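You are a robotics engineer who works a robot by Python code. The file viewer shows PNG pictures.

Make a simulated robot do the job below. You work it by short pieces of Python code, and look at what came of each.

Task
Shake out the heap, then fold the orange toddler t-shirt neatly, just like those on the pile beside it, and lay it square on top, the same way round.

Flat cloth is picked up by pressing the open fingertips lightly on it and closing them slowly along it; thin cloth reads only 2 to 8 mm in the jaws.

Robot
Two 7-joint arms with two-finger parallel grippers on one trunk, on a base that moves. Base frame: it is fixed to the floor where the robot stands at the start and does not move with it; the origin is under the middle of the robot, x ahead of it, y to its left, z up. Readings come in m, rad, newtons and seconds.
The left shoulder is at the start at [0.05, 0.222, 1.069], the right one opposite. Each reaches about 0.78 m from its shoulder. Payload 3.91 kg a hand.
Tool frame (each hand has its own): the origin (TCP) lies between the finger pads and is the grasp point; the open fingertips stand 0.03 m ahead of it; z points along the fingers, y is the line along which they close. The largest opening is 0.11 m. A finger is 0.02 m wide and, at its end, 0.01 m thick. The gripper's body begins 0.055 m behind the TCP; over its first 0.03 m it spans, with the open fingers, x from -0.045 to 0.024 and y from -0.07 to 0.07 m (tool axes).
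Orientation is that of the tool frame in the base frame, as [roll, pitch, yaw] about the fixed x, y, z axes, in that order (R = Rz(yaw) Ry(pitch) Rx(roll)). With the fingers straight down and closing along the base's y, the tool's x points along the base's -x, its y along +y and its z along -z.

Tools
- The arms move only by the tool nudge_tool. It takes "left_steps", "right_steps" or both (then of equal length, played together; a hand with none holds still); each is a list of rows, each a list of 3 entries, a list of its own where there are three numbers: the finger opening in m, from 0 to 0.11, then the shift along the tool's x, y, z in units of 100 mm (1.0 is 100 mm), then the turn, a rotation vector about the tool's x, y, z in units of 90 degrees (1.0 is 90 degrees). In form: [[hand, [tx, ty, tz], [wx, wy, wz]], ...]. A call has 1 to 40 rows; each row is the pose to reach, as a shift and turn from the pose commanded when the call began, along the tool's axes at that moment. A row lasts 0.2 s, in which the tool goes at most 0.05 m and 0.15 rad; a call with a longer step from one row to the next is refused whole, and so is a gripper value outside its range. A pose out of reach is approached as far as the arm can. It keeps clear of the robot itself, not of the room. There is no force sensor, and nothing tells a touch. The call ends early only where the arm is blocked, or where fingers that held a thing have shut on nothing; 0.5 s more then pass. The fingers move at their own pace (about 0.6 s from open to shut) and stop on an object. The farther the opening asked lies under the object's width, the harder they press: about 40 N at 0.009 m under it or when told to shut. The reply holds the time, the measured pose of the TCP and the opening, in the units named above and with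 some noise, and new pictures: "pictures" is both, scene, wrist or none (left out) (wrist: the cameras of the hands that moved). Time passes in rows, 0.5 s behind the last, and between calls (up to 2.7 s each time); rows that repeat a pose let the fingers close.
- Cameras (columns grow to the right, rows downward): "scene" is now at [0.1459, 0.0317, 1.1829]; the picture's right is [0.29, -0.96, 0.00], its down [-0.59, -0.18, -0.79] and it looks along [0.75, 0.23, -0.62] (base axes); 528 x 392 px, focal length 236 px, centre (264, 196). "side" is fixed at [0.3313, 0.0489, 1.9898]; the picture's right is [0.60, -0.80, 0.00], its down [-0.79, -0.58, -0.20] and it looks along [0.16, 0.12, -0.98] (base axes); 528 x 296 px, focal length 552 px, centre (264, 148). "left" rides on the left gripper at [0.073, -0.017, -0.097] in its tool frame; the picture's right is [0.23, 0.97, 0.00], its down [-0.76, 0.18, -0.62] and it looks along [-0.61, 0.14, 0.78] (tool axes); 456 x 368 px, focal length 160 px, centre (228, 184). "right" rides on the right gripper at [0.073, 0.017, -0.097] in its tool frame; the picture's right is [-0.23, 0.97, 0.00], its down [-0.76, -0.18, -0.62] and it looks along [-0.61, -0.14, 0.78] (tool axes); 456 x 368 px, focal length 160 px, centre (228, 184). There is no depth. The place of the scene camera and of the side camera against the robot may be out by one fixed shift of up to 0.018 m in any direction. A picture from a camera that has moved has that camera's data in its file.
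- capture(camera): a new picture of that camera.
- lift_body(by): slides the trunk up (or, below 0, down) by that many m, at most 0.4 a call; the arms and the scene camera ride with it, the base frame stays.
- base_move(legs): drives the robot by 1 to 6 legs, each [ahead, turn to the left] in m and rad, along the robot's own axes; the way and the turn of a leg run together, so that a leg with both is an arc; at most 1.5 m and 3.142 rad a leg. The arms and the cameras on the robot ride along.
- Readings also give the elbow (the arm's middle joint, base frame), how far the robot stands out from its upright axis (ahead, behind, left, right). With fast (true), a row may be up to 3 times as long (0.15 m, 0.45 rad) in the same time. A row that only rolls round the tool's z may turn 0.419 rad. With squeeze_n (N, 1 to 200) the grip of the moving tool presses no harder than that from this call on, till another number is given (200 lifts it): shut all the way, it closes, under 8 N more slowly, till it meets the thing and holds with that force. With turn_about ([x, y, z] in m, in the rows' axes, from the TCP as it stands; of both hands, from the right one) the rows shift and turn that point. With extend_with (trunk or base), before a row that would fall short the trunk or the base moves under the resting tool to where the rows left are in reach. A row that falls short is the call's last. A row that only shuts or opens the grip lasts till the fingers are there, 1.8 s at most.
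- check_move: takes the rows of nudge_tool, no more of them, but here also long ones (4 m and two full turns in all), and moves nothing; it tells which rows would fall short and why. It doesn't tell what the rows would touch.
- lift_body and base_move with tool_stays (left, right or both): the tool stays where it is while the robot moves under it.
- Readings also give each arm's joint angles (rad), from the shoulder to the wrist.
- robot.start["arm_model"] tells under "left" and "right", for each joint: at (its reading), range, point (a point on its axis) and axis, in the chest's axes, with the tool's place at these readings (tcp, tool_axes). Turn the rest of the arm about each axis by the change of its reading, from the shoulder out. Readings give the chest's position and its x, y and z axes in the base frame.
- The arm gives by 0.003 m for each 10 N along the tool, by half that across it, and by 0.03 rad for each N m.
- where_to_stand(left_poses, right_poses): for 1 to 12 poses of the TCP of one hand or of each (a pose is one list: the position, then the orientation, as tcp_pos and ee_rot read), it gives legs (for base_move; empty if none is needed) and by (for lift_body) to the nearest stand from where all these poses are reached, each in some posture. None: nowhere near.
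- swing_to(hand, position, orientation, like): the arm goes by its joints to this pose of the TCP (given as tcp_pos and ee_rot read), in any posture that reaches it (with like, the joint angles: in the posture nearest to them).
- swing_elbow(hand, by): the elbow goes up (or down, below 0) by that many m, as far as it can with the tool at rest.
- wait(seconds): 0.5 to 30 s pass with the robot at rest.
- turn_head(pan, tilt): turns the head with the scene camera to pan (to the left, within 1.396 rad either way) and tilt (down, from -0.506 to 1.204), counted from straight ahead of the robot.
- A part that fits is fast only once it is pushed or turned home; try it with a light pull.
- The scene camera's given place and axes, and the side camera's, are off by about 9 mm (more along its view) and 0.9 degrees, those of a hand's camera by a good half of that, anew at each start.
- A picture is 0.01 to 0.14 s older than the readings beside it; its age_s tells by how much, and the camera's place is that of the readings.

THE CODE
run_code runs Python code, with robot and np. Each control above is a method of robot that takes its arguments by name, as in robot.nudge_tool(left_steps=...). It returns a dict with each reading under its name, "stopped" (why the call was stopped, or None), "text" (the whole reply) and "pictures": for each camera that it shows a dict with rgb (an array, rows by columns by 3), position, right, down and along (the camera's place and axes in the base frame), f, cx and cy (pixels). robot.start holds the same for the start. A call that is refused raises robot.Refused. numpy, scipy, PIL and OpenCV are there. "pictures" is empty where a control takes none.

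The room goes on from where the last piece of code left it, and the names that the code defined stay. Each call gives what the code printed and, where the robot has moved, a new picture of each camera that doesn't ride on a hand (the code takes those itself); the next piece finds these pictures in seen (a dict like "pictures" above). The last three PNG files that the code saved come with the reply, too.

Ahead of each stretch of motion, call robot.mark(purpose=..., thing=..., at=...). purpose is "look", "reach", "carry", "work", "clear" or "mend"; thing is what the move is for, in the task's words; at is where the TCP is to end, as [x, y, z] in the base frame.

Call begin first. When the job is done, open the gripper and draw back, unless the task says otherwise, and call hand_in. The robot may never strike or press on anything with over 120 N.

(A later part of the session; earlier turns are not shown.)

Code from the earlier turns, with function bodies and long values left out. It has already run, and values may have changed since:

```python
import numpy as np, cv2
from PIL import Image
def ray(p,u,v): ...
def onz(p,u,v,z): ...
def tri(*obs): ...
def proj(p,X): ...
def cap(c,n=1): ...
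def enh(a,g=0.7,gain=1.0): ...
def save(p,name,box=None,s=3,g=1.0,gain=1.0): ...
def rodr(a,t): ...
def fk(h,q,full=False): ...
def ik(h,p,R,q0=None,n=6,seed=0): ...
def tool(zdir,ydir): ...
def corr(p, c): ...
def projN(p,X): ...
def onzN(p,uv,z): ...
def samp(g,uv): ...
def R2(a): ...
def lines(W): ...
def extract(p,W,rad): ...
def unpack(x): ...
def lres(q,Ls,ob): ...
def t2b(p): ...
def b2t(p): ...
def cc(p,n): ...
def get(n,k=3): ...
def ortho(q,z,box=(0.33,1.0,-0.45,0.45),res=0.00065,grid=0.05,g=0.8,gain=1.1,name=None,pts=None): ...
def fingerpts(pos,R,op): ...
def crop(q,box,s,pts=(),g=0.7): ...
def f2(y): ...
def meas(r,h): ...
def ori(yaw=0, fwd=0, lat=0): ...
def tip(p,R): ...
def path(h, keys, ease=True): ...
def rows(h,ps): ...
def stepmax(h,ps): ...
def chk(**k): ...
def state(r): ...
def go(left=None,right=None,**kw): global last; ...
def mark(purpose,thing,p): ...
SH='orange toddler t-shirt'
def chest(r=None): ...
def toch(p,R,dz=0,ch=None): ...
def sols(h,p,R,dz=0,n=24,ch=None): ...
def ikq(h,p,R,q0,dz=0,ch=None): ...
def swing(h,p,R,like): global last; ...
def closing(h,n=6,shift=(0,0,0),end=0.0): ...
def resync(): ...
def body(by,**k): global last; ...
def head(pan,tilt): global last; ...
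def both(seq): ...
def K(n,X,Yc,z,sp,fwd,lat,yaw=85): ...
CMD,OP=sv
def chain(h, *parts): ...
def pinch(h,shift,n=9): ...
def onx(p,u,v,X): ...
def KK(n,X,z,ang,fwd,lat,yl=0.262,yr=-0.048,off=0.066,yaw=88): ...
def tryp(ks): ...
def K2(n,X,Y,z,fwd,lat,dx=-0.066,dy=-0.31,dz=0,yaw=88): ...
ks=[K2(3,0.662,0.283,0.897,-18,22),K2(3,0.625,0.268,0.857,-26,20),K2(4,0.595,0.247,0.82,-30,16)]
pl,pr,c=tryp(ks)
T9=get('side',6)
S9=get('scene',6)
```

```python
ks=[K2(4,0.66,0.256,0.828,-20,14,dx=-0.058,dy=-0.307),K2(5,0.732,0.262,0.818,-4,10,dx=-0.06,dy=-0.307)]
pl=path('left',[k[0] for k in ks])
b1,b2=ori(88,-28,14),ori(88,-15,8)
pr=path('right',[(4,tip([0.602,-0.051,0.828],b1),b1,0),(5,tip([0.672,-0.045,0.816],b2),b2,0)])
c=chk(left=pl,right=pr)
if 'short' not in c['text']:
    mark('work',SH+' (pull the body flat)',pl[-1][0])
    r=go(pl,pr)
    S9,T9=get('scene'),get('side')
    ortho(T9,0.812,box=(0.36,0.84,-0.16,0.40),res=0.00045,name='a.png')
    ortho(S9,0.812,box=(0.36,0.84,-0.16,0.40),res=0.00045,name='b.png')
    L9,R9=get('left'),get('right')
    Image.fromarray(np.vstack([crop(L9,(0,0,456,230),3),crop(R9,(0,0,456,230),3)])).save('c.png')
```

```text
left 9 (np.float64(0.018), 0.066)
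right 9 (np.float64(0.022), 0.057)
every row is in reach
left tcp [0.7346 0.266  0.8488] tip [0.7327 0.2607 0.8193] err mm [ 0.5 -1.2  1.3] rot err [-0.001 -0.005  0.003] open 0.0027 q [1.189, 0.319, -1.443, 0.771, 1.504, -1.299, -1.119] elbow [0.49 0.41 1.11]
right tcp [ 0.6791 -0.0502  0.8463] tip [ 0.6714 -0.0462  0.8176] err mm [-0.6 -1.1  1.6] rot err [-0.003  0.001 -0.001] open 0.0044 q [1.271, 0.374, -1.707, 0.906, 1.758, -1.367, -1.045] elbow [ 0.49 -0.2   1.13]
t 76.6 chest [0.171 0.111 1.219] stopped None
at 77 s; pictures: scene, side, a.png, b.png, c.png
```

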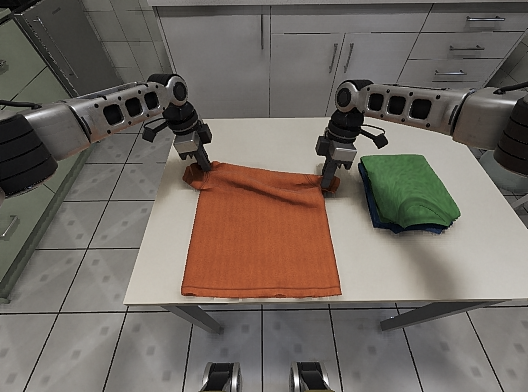

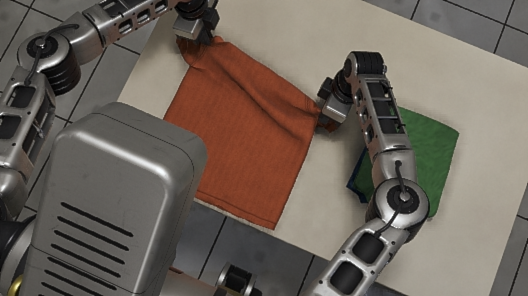

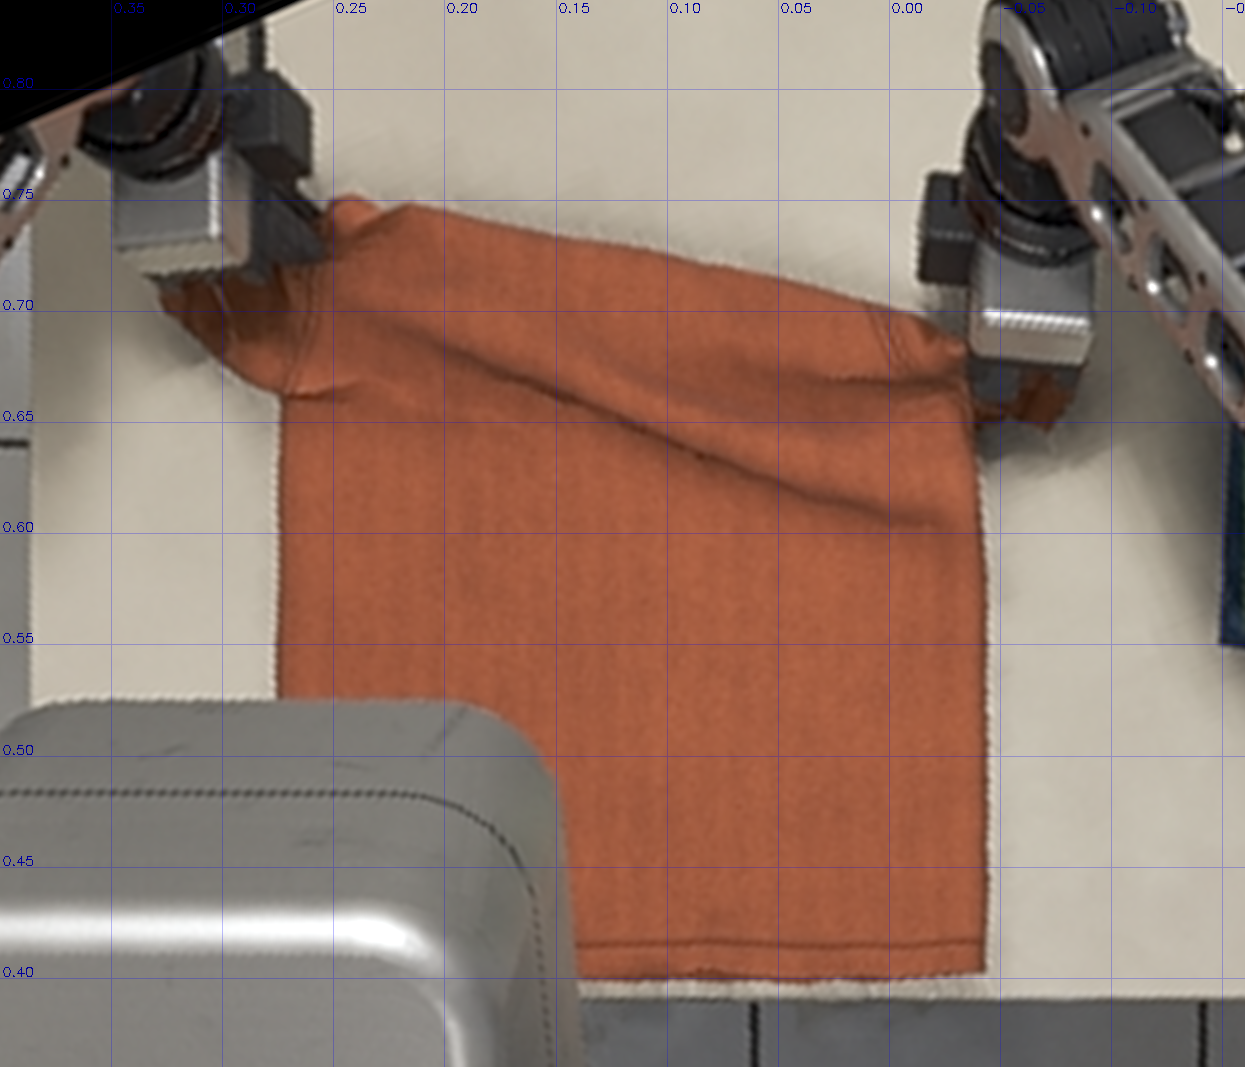

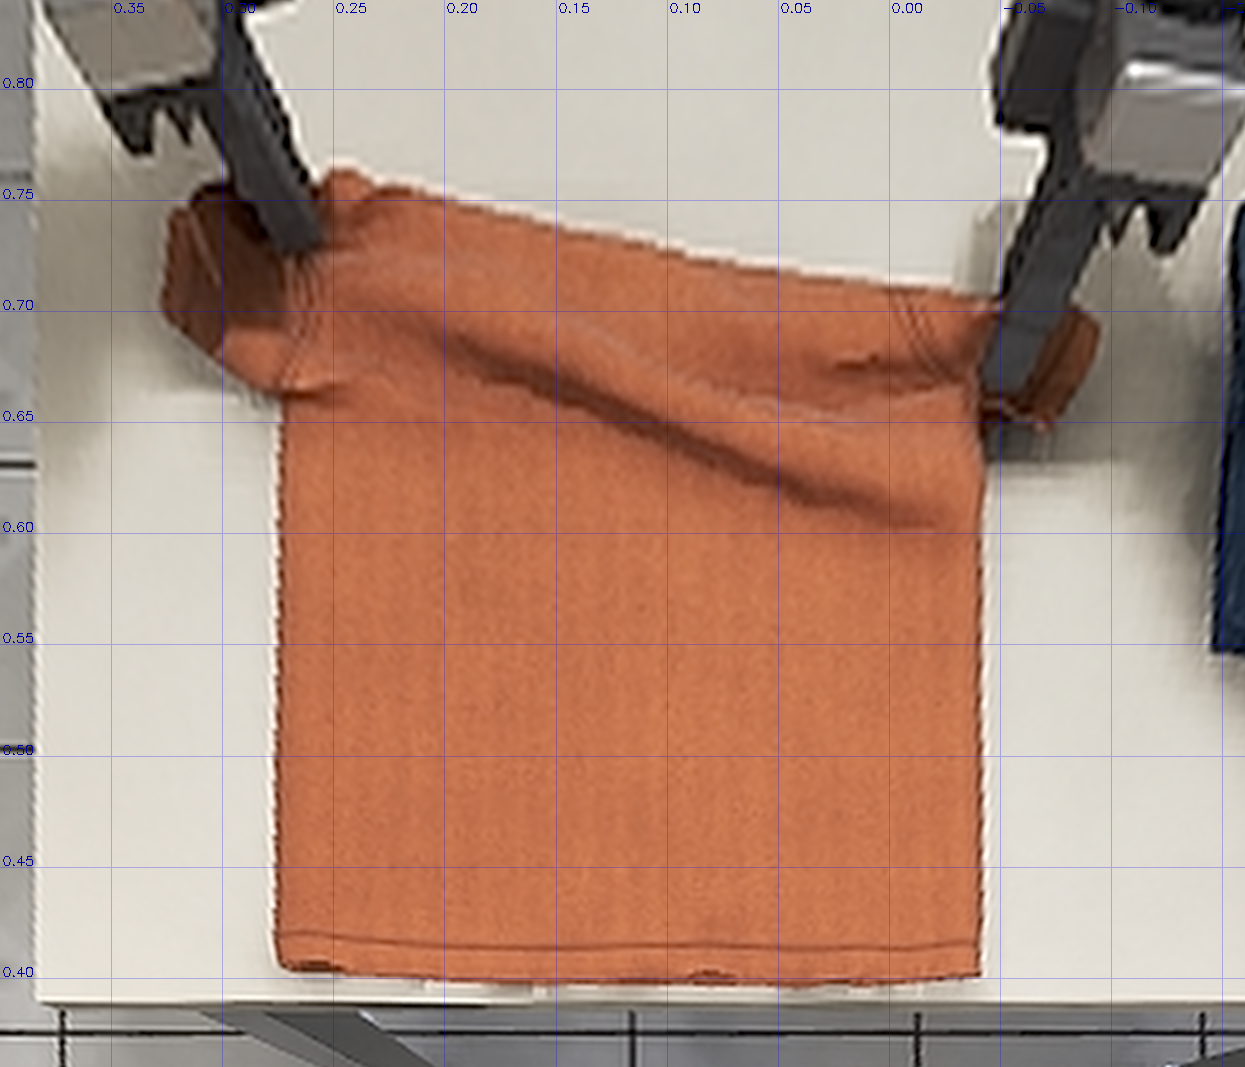

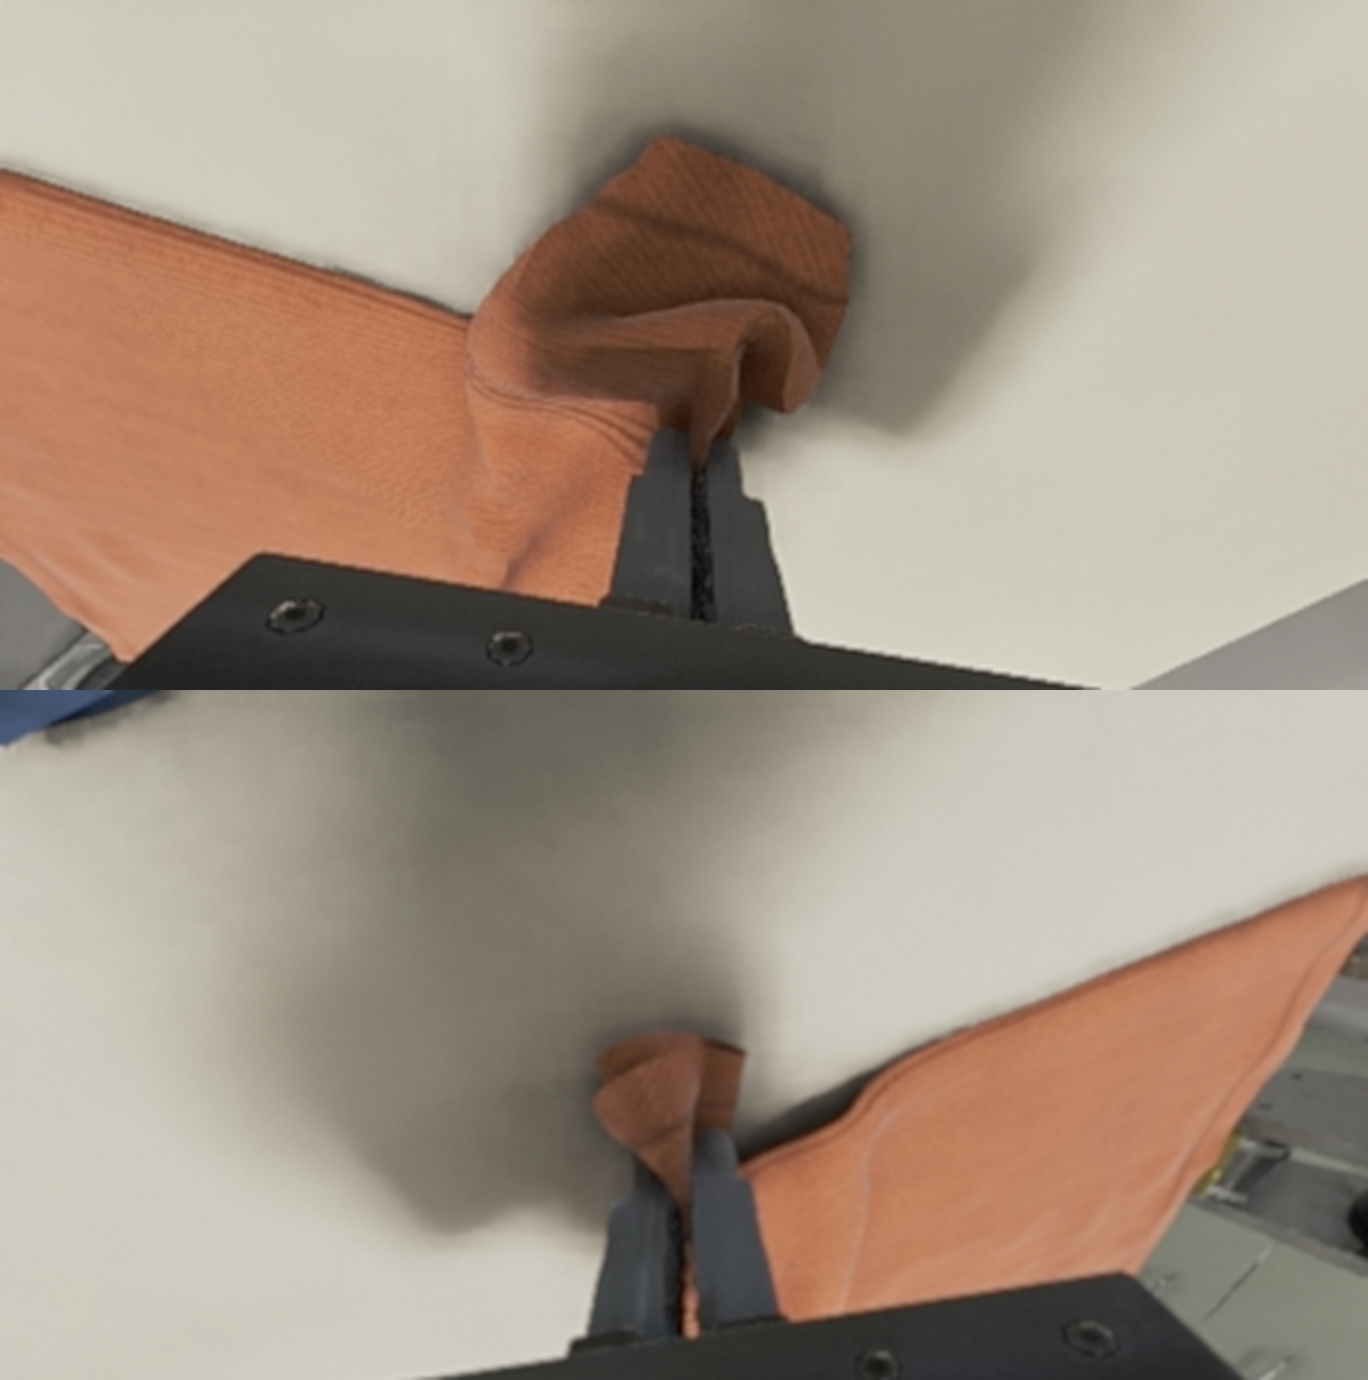

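```python
mark('work',SH+' (slide out to unroll the collar)',CMD['left'][0])
sv=dict(CMD)
body(-0.12,tool_stays='both')
for h in CMD: print(h,((CMD[h][0]-sv[h][0])*1000).round(1))
a1,b1=ori(-88,32,-8),ori(88,16,6)
pl=path('left',[(9,tip([0.897,0.260,0.822],a1),a1,0)])
pr=path('right',[(9,tip([0.838,-0.046,0.818],b1),b1,0)])
c=chk(left=pl,right=pr)
```

```text
left tcp [0.7348 0.2667 0.8498] tip [0.7328 0.2615 0.8203] err mm [0. 0. 0.] rot err [0. 0. 0.] open 0.0027 q [1.379, 0.436, -1.419, 1.019, 1.571, -1.499, -0.967] elbow [0.5  0.44 1.05]
right tcp [ 0.6794 -0.05    0.847 ] tip [ 0.6716 -0.0459  0.8183] err mm [0. 0. 0.] rot err [0. 0. 0.] open 0.0044 q [1.496, 0.483, -1.689, 1.138, 1.845, -1.532, -0.908] elbow [ 0.49 -0.23  1.08]
t 78.9 chest [0.171 0.111 1.099] stopped None
left [ 0.7 -0.5  2.3]
right [-0.4 -0.8  2.3]
left 9 (np.float64(0.019), 0.081)
right 9 (np.float64(0.019), 0.07)
every row is in reach
at 79 s; pictures: scene, side
```

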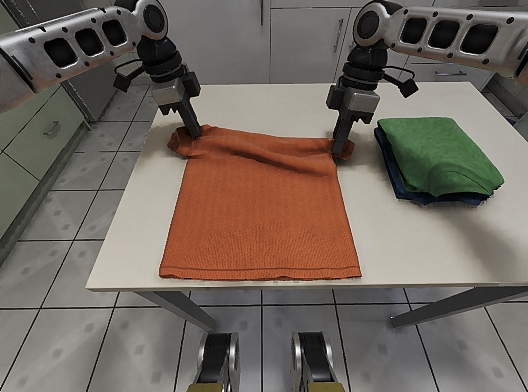

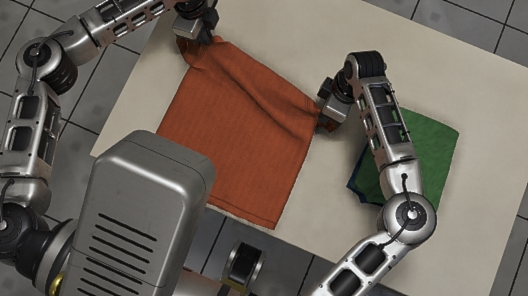

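```python
mark('work',SH+' (slide out to unroll the collar)',pl[-1][0])
r=go(pl,pr)
def release(h,op,back,n=2):
    p,R=CMD[h];return [(p+np.array(back)*(i+1)/n,R,op) for i in range(n)]
RL,RR=ori(0,0,-2),ori(0,0,2)
if not r['stopped']:
    am,bm=ori(-65,22,-6),ori(65,12,5)
    pl=chain('left',lambda:[(CMD['left'][0],CMD['left'][1],0.032)],lambda:path('left',[(4,tip([0.865,0.268,0.895],am),am,0.032),(10,tip([0.59,0.262,0.87],RL),RL,0.04)]))
    pr=chain('right',lambda:[(CMD['right'][0],CMD['right'][1],0.045)],lambda:path('right',[(4,tip([0.82,-0.05,0.895],bm),bm,0.045),(10,tip([0.59,-0.032,0.87],RR),RR,0.04)]))
    c=chk(left=pl,right=pr)
    if 'short' not in c['text']:
        mark('reach',SH+' (hem corners)',pl[-1][0])
        r=go(pl,pr)
    S9,T9=get('scene'),get('side')
    ortho(T9,0.806,box=(0.5,0.98,-0.16,0.40),res=0.00045,name='a.png')
    ortho(S9,0.806,box=(0.5,0.98,-0.16,0.40),res=0.00045,name='b.png')
    L9,R9=get('left'),get('right')
    Image.fromarray(np.hstack([ortho(L9,0.804,box=(0.52,0.68,0.19,0.33),res=0.00022,grid=0.02),ortho(R9,0.804,box=(0.52,0.68,-0.10,0.04),res=0.00022,grid=0.02)])).save('c.png')
```

```text
left tcp [0.8807 0.263  0.8461] tip [0.8966 0.259  0.821 ] err mm [-0.4 -0.9 -1.1] rot err [-0.003 -0.001 -0.002] open 0.0027 q [1.351, 0.234, -1.395, 0.639, 1.243, -0.904, -1.1] elbow [0.51 0.38 1.04]
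right tcp [ 0.8301 -0.0494  0.846 ] tip [ 0.8384 -0.0462  0.8174] err mm [ 0.3 -0.3 -0.7] rot err [ 0.004 -0.004 -0.001] open 0.0044 q [1.487, 0.269, -1.693, 0.709, 1.602, -1.112, -1.089] elbow [ 0.51 -0.17  1.07]
t 81.2 chest [0.171 0.111 1.098] stopped None
left 15 (np.float64(0.038), 0.131)
right 15 (np.float64(0.034), 0.123)
every row is in reach
left tcp [0.5898 0.2632 0.8991] tip [0.5897 0.2622 0.8691] err mm [-0.2  0.1 -0.9] rot err [ 0.003  0.002 -0.002] open 0.0407 q [1.367, 0.745, -1.353, 1.895, 1.468, -1.665, 1.131] elbow [0.45 0.52 1.06]
right tcp [ 0.5893 -0.0333  0.8991] tip [ 0.5894 -0.0323  0.8691] err mm [-0.7 -0.3 -0.9] rot err [-0.    -0.003 -0.007] open 0.0416 q [1.702, 0.719, -1.766, 1.89, 1.642, -1.403, 1.161] elbow [ 0.46 -0.29  1.13]
t 85.0 chest [0.171 0.111 1.099] stopped None
at 85 s; pictures: scene, side, a.png, b.png, c.png
```

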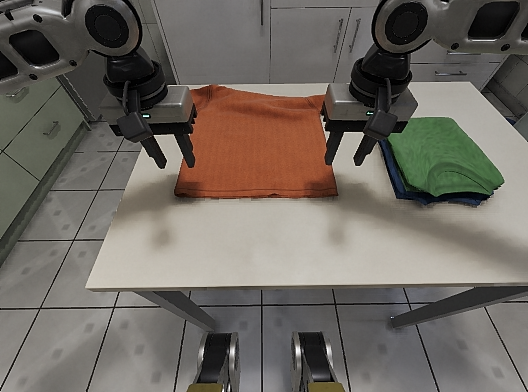

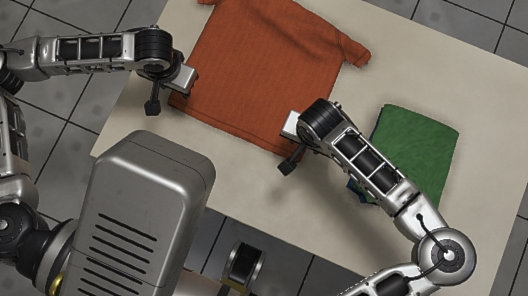

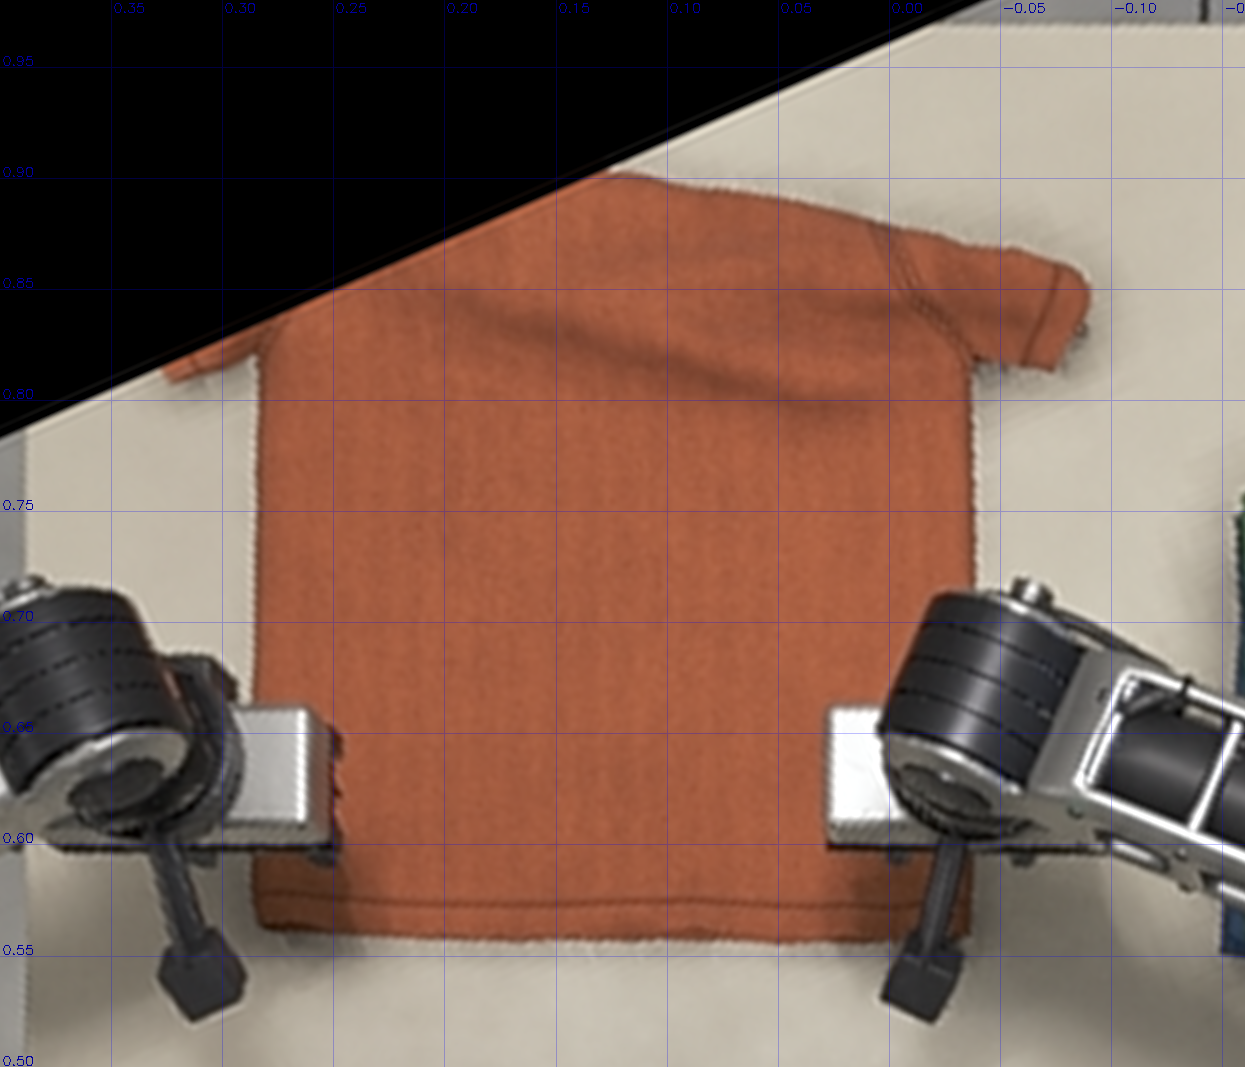

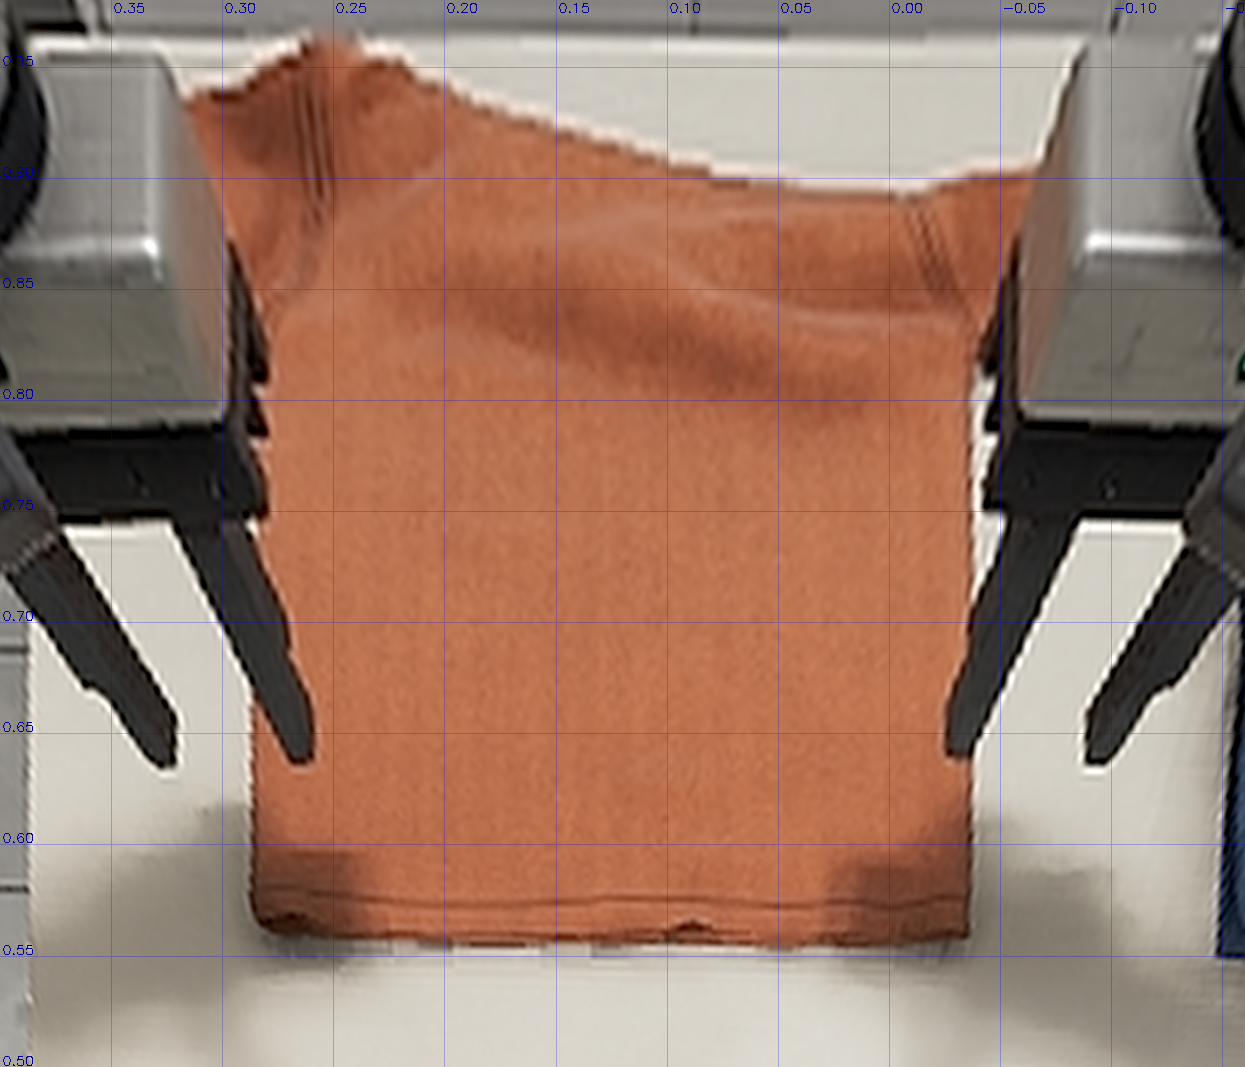

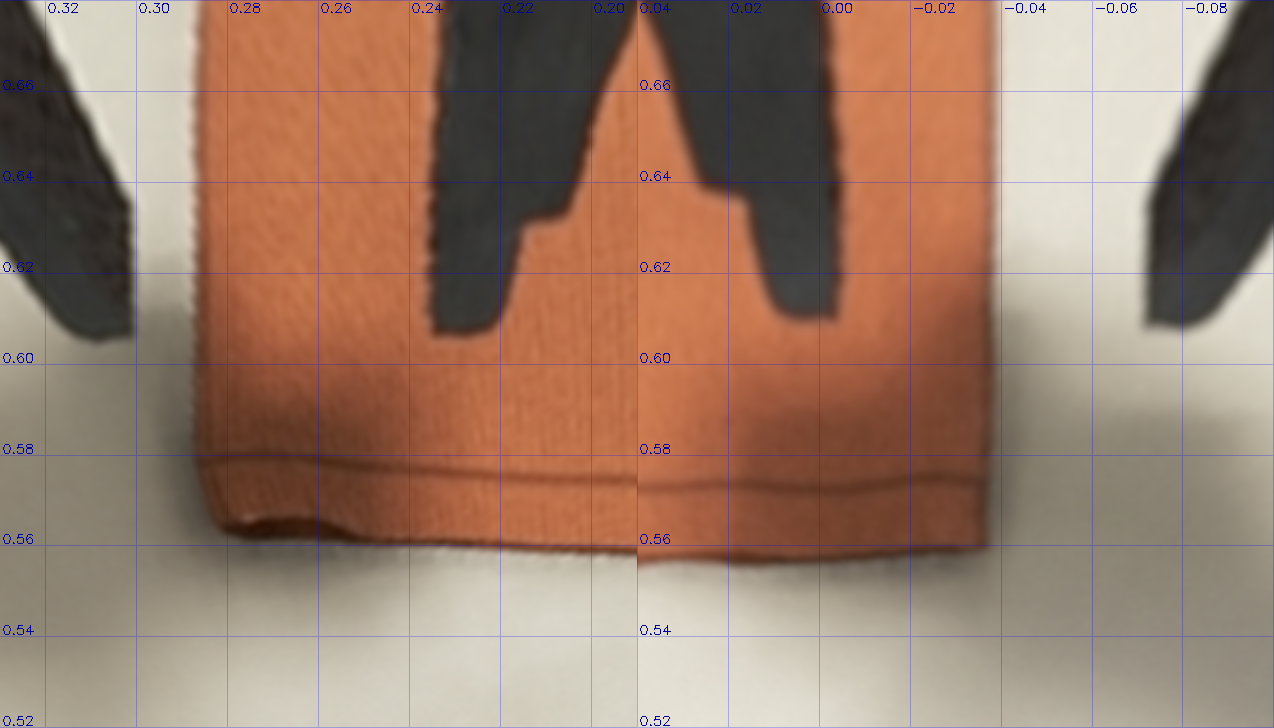

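```python
GL=np.array([0.583,0.270,0.802]);GR=np.array([0.580,-0.022,0.802])
def grab(h,G,R,op,shift,n=4,nd=4):
    return chain(h,lambda:path(h,[(nd,tip(G,R),R,op)]),lambda:[(tip(G-[0,0,0.0003],R),R,op)],lambda:pinch(h,shift,n)[:-1])
pl=grab('left',GL,RL,0.04,[0,-0.017,0]);pr=grab('right',GR,RR,0.04,[0,0.017,0])
mark('reach',SH+' (pinch hem corners)',pl[-1][0])
r=go(pl,pr)
L9,R9=get('left'),get('right')
Image.fromarray(np.hstack([crop(L9,(150,70,300,220),4.6),crop(R9,(150,70,300,220),4.6)])).save('c.png')
```

```text
left tcp [0.5829 0.2545 0.832 ] tip [0.583  0.2533 0.802 ] err mm [-0.1  0.4  0.3] rot err [-0.004 -0.004 -0.004] open 0.0038 q [1.255, 0.73, -1.44, 1.887, 1.337, -1.529, 1.141] elbow [0.45 0.52 1.03]
right tcp [ 0.5793 -0.0065  0.8314] tip [ 0.5795 -0.0053  0.8014] err mm [-0.7 -0.4 -0.3] rot err [ 0.004 -0.005 -0.004] open 0.0034 q [1.557, 0.632, -1.815, 1.871, 1.492, -1.295, 1.25] elbow [ 0.47 -0.27  1.09]
t 87.2 chest [0.17  0.111 1.099] stopped None
at 87 s; pictures: scene, side, c.png
```

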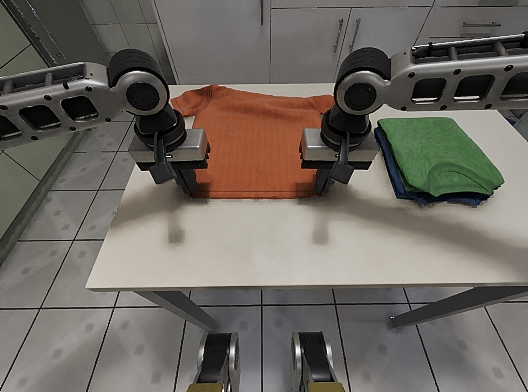

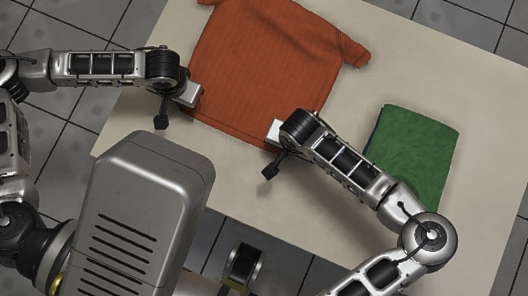

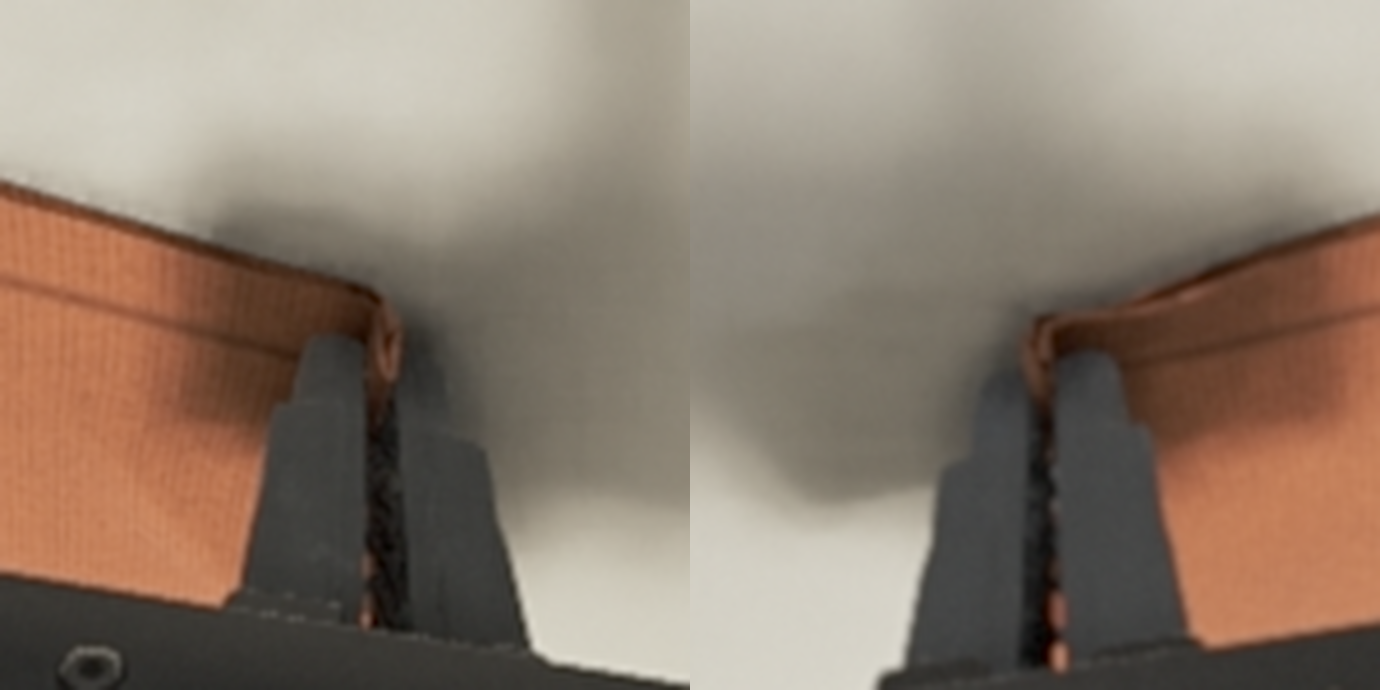

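```python
a,b=ori(0,-8,-2),ori(0,-8,2)
pl=path('left',[(2,tip([0.57,0.254,0.812],RL),RL,0),(9,tip([0.424,0.254,0.812],a),a,0)])
pr=path('right',[(2,tip([0.567,-0.006,0.812],RR),RR,0),(9,tip([0.422,-0.006,0.812],b),b,0)])
c=chk(left=pl,right=pr)
if 'short' not in c['text']:
    mark('work',SH+' (draw flat by the hem)',pl[-1][0])
    r=go(pl,pr)
    S9,T9=get('scene'),get('side')
    ortho(T9,0.806,box=(0.38,0.88,-0.16,0.40),res=0.00045,name='a.png')
    ortho(S9,0.806,box=(0.38,0.88,-0.16,0.40),res=0.00045,name='b.png')
```

```text
left 11 (np.float64(0.021), 0.017)
right 11 (np.float64(0.021), 0.017)
every row is in reach
left tcp [0.4278 0.2547 0.8408] tip [0.4234 0.2536 0.8111] err mm [-0.4 -0.3 -0.9] rot err [-0.004  0.005 -0.001] open 0.0038 q [1.173, 0.873, -1.464, 2.381, 1.398, -1.588, 1.492] elbow [0.41 0.55 1.02]
right tcp [ 0.4258 -0.0068  0.8399] tip [ 0.4217 -0.0057  0.8102] err mm [-0.3  0.3 -1.8] rot err [ 0.001 -0.002 -0.003] open 0.0034 q [1.562, 0.724, -1.869, 2.354, 1.485, -1.316, 1.623] elbow [ 0.45 -0.3   1.09]
t 89.9 chest [0.171 0.111 1.1  ] stopped None
at 90 s; pictures: scene, side, a.png, b.png
```

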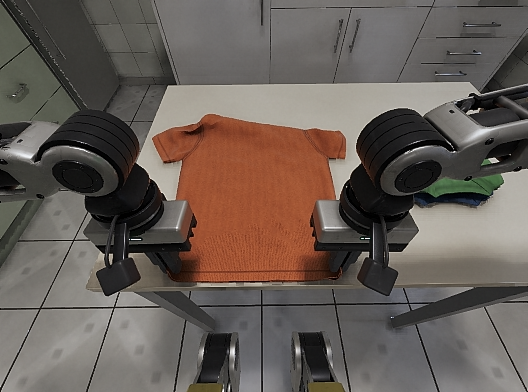

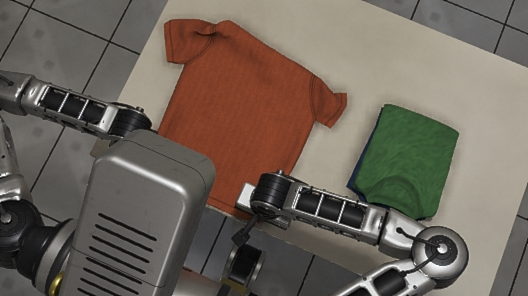

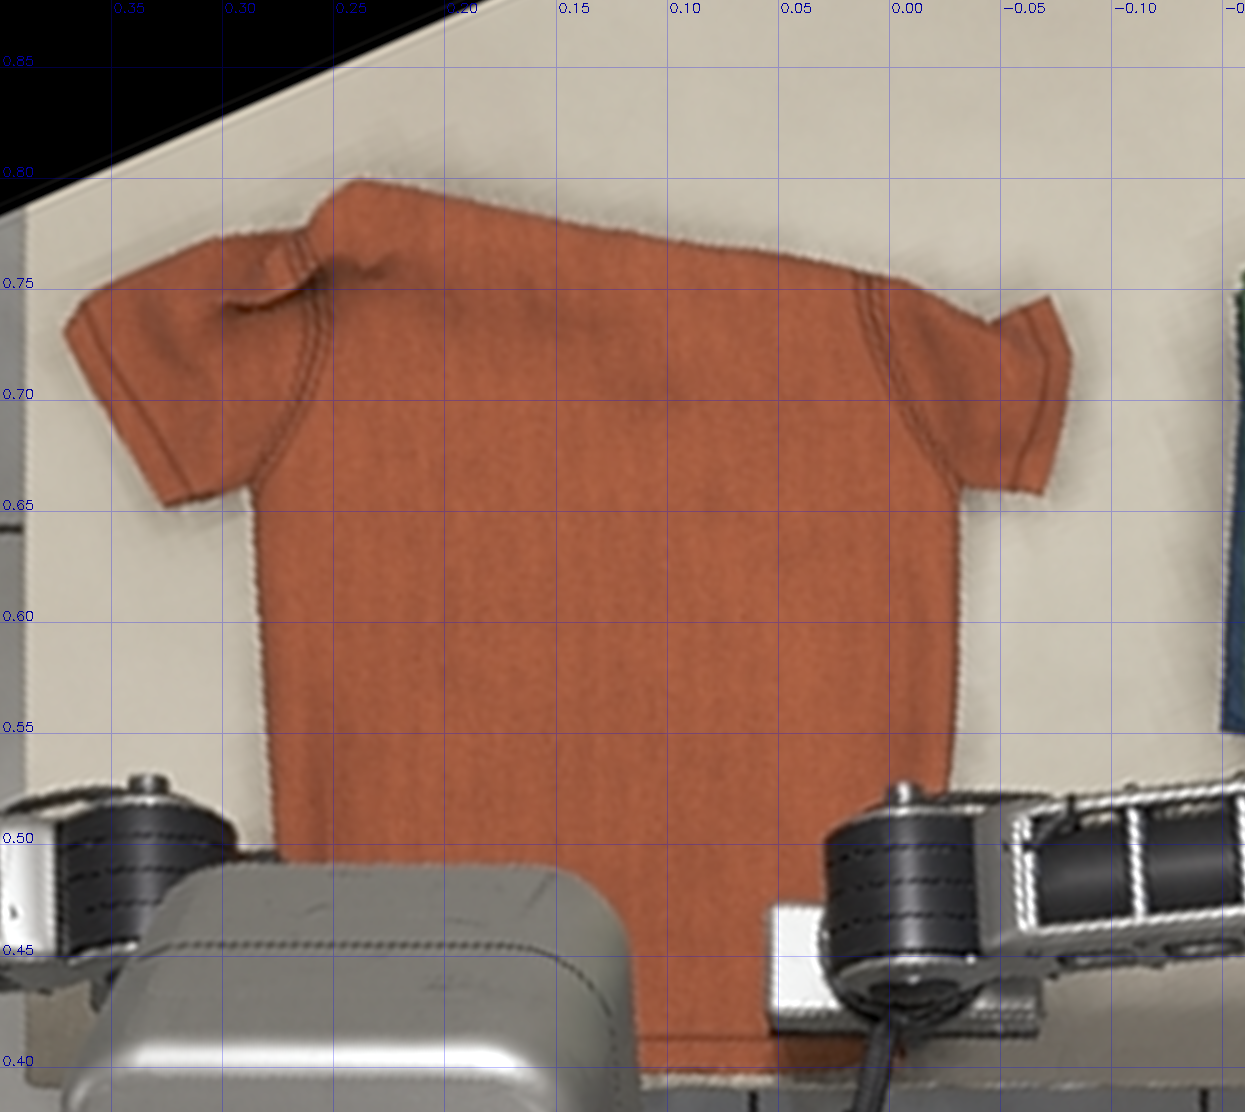

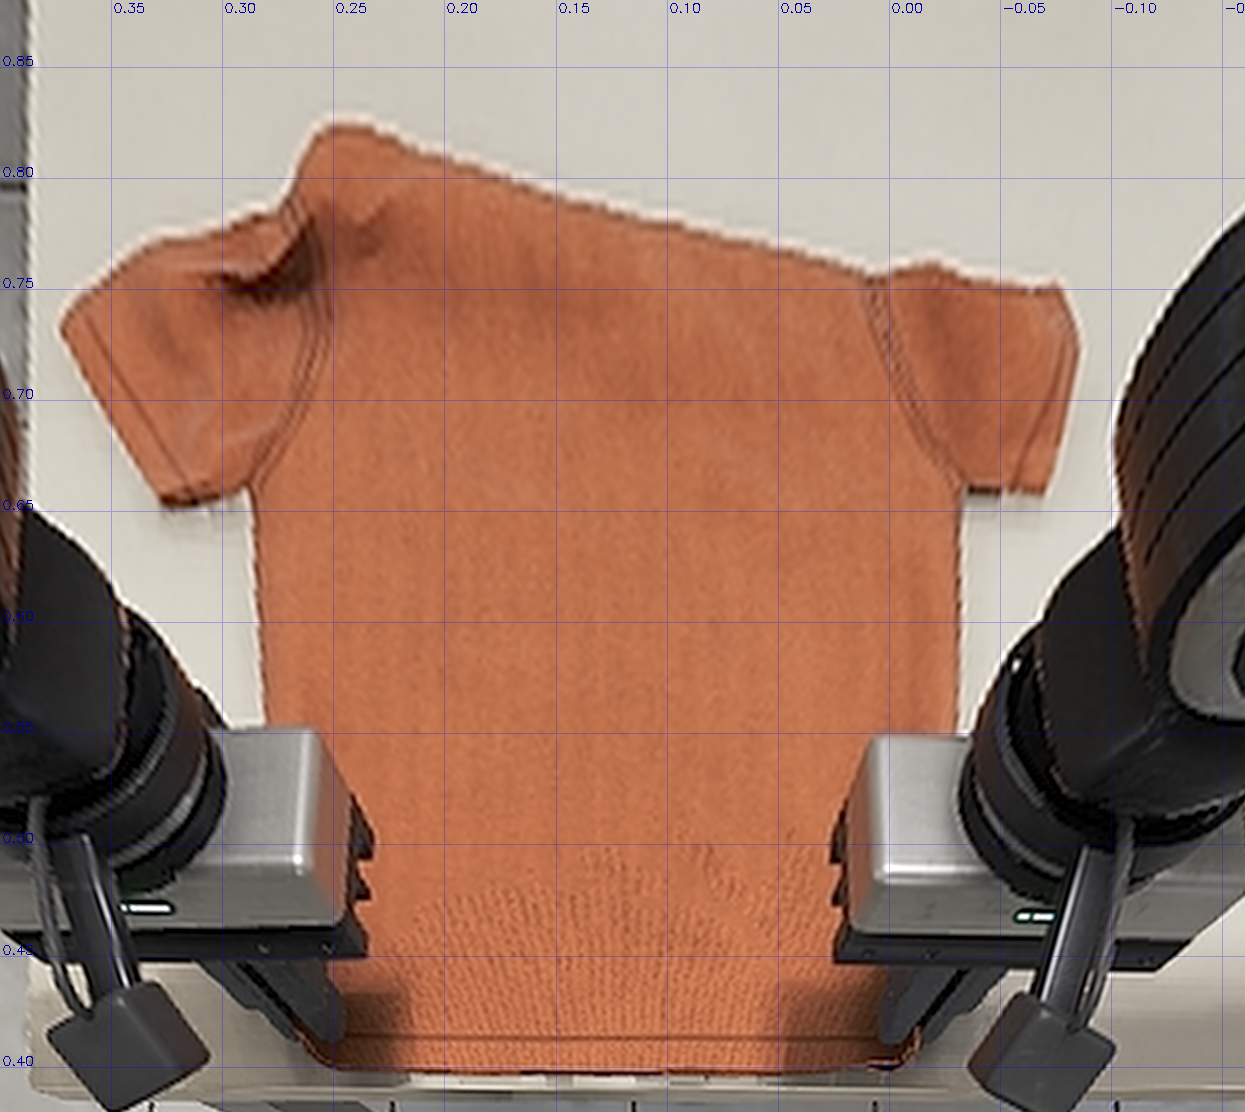

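```python
def KH(n,X,z,fwd,lat,yl=0.254,yr=-0.006):
    a,b=ori(0,fwd,-lat),ori(0,fwd,lat)
    return (n,tip([X,yl,z],a),a,0.0),(n,tip([X,yr,z],b),b,0.0)
for f,l,X in((42,25,0.875),(48,25,0.875),(52,28,0.87)):
    ks=[KH(5,0.51,0.94,0,10),KH(7,0.70,1.15,20,20),KH(7,X,1.275,f,l)]
    pl,pr,c=tryp(ks)
    if 'short' not in c['text']: break
if 'short' not in c['text']:
    mark('mend',SH+' (free the tucked collar)',pl[-1][0])
    r=go(pl,pr)
    S10=get('scene',1);save(S10,'a.png',(130,0,400,200),5,0.7)
    T10=get('side',1);save(T10,'b.png',(150,0,400,140),5,0.7)
```

```text
left 19 (np.float64(0.042), 0.062)
right 19 (np.float64(0.042), 0.062)
left hand would fall short: row 18, 19 (row 18: joint 4 at its end (1 is at the shoulder); short by 0.014 m and 0.035 rad; the last pose is in reach with the trunk moved by 0.05 m; with extend_with the robot looks for a place from which the rows are in reach)
right hand would fall short: row 18, 19 (row 18: the arm is stretched; short by 0.013 m and 0.017 rad; the last pose is in reach with the trunk moved by 0.05 m; with extend_with the robot looks for a place from which the rows are in reach)
left 19 (np.float64(0.042), 0.078)
right 19 (np.float64(0.042), 0.078)
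every row is in reach
left tcp [0.8538 0.2644 1.2908] tip [0.8753 0.2532 1.2732] err mm [ 0.3 -0.9 -1.8] rot err [-0.001  0.003  0.002] open 0.0038 q [2.011, 0.18, -1.002, 0.414, 1.353, -1.3, 0.267] elbow [0.48 0.37 1.24]
right tcp [ 0.8516 -0.0178  1.2926] tip [ 0.8733 -0.0066  1.2751] err mm [-1.8 -0.6  0. ] rot err [ 0.002 -0.004 -0.002] open 0.0034 q [2.072, 0.162, -1.325, 0.426, 1.644, -1.216, 0.321] elbow [ 0.48 -0.14  1.25]
t 94.3 chest [0.171 0.111 1.099] stopped None
at 95 s; pictures: scene, side, a.png, b.png
```

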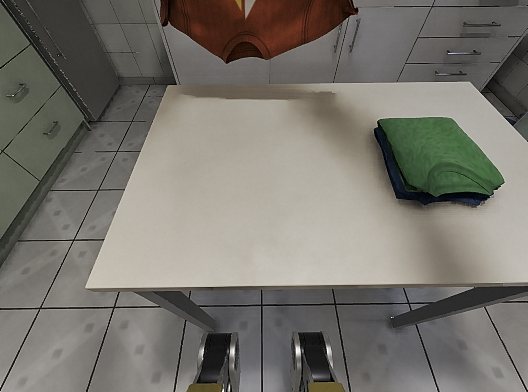

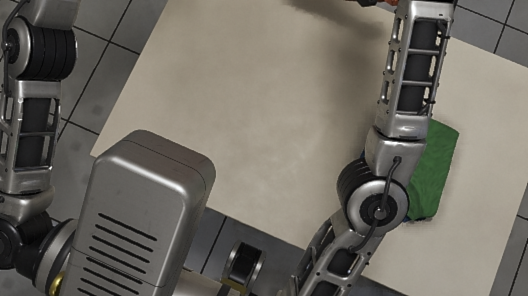

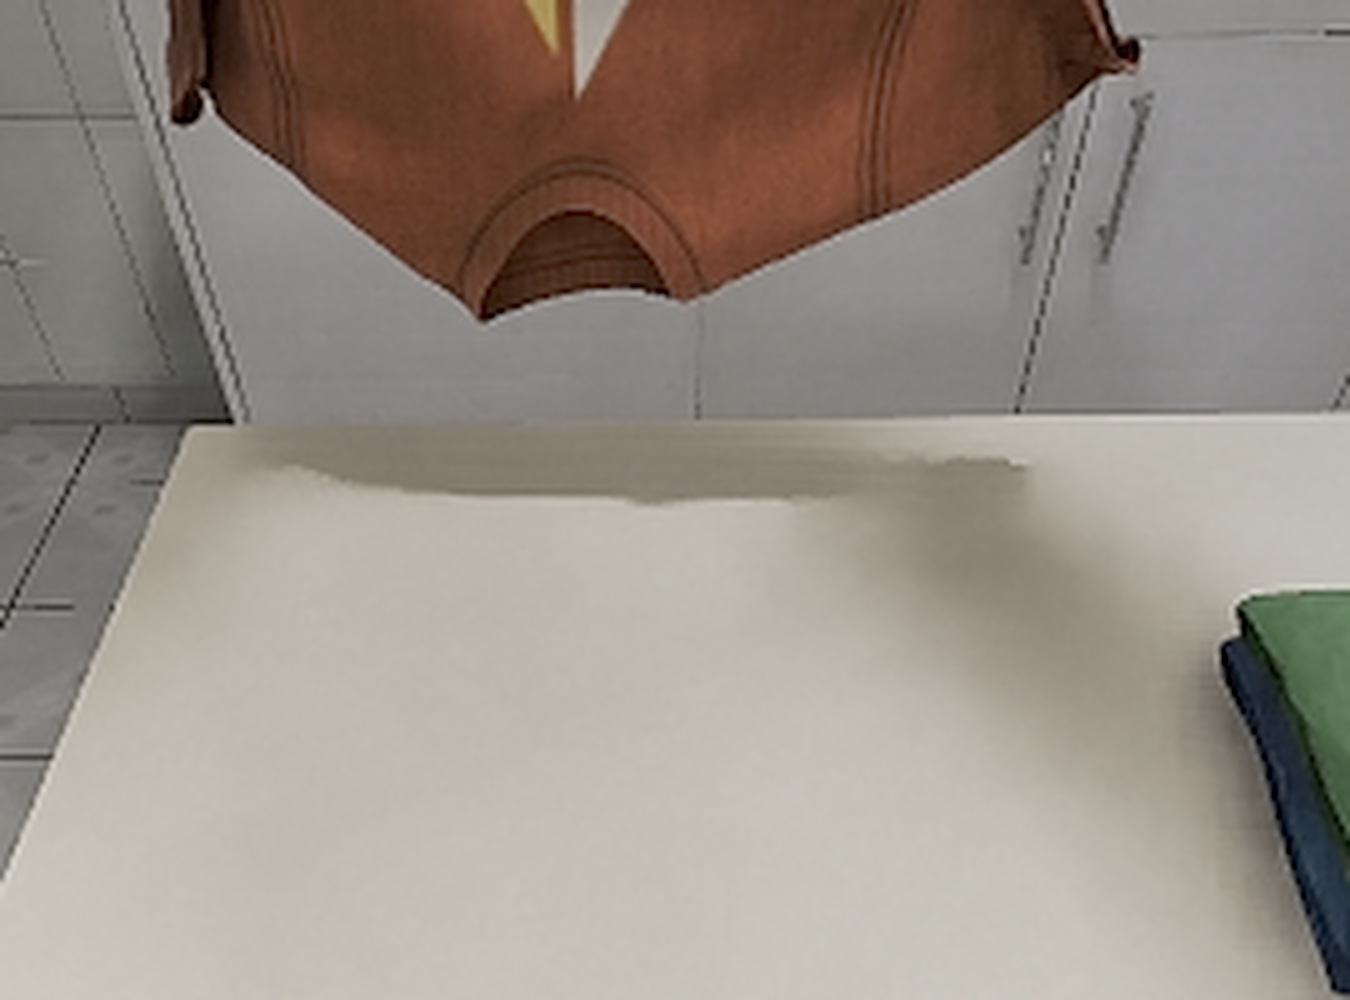

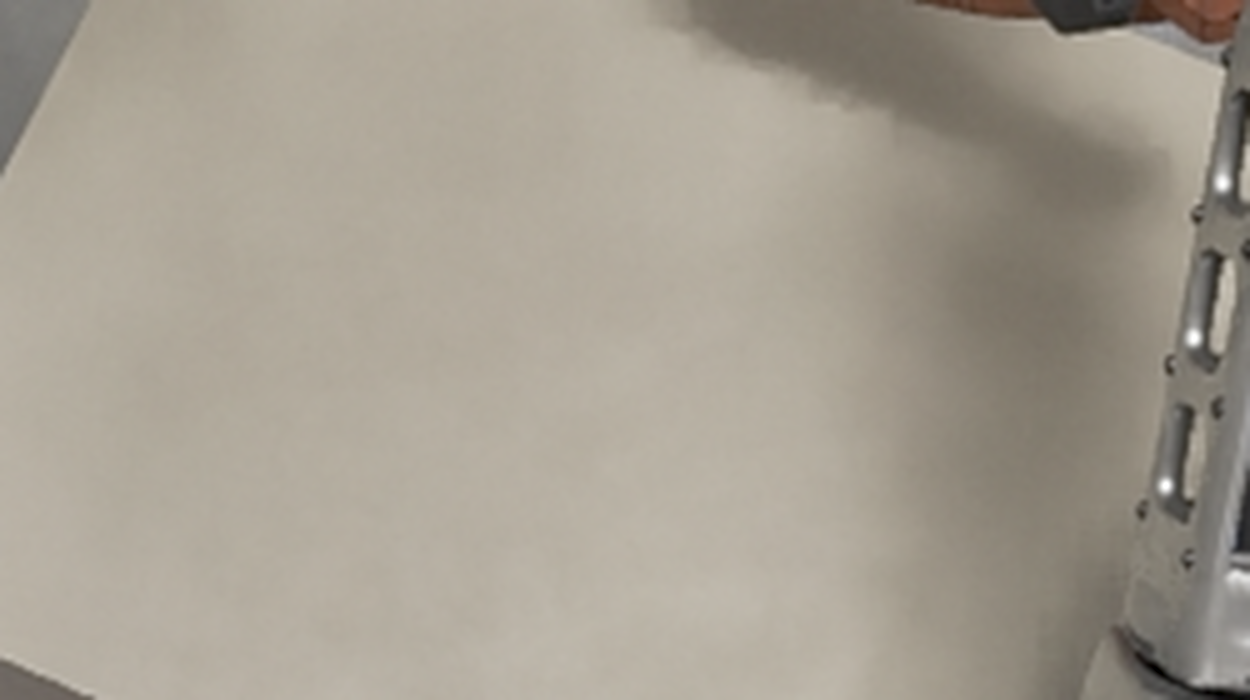

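```python
S10=get('scene',1);L10,R10=get('left',1),get('right',1)
save(S10,'a.png',(130,0,400,110),5,0.6)
Image.fromarray(np.hstack([crop(L10,(0,0,456,260),1.6),crop(R10,(0,0,456,260),1.6)])).save('b.png')
```

```text
at 97 s; pictures: a.png, b.png
```

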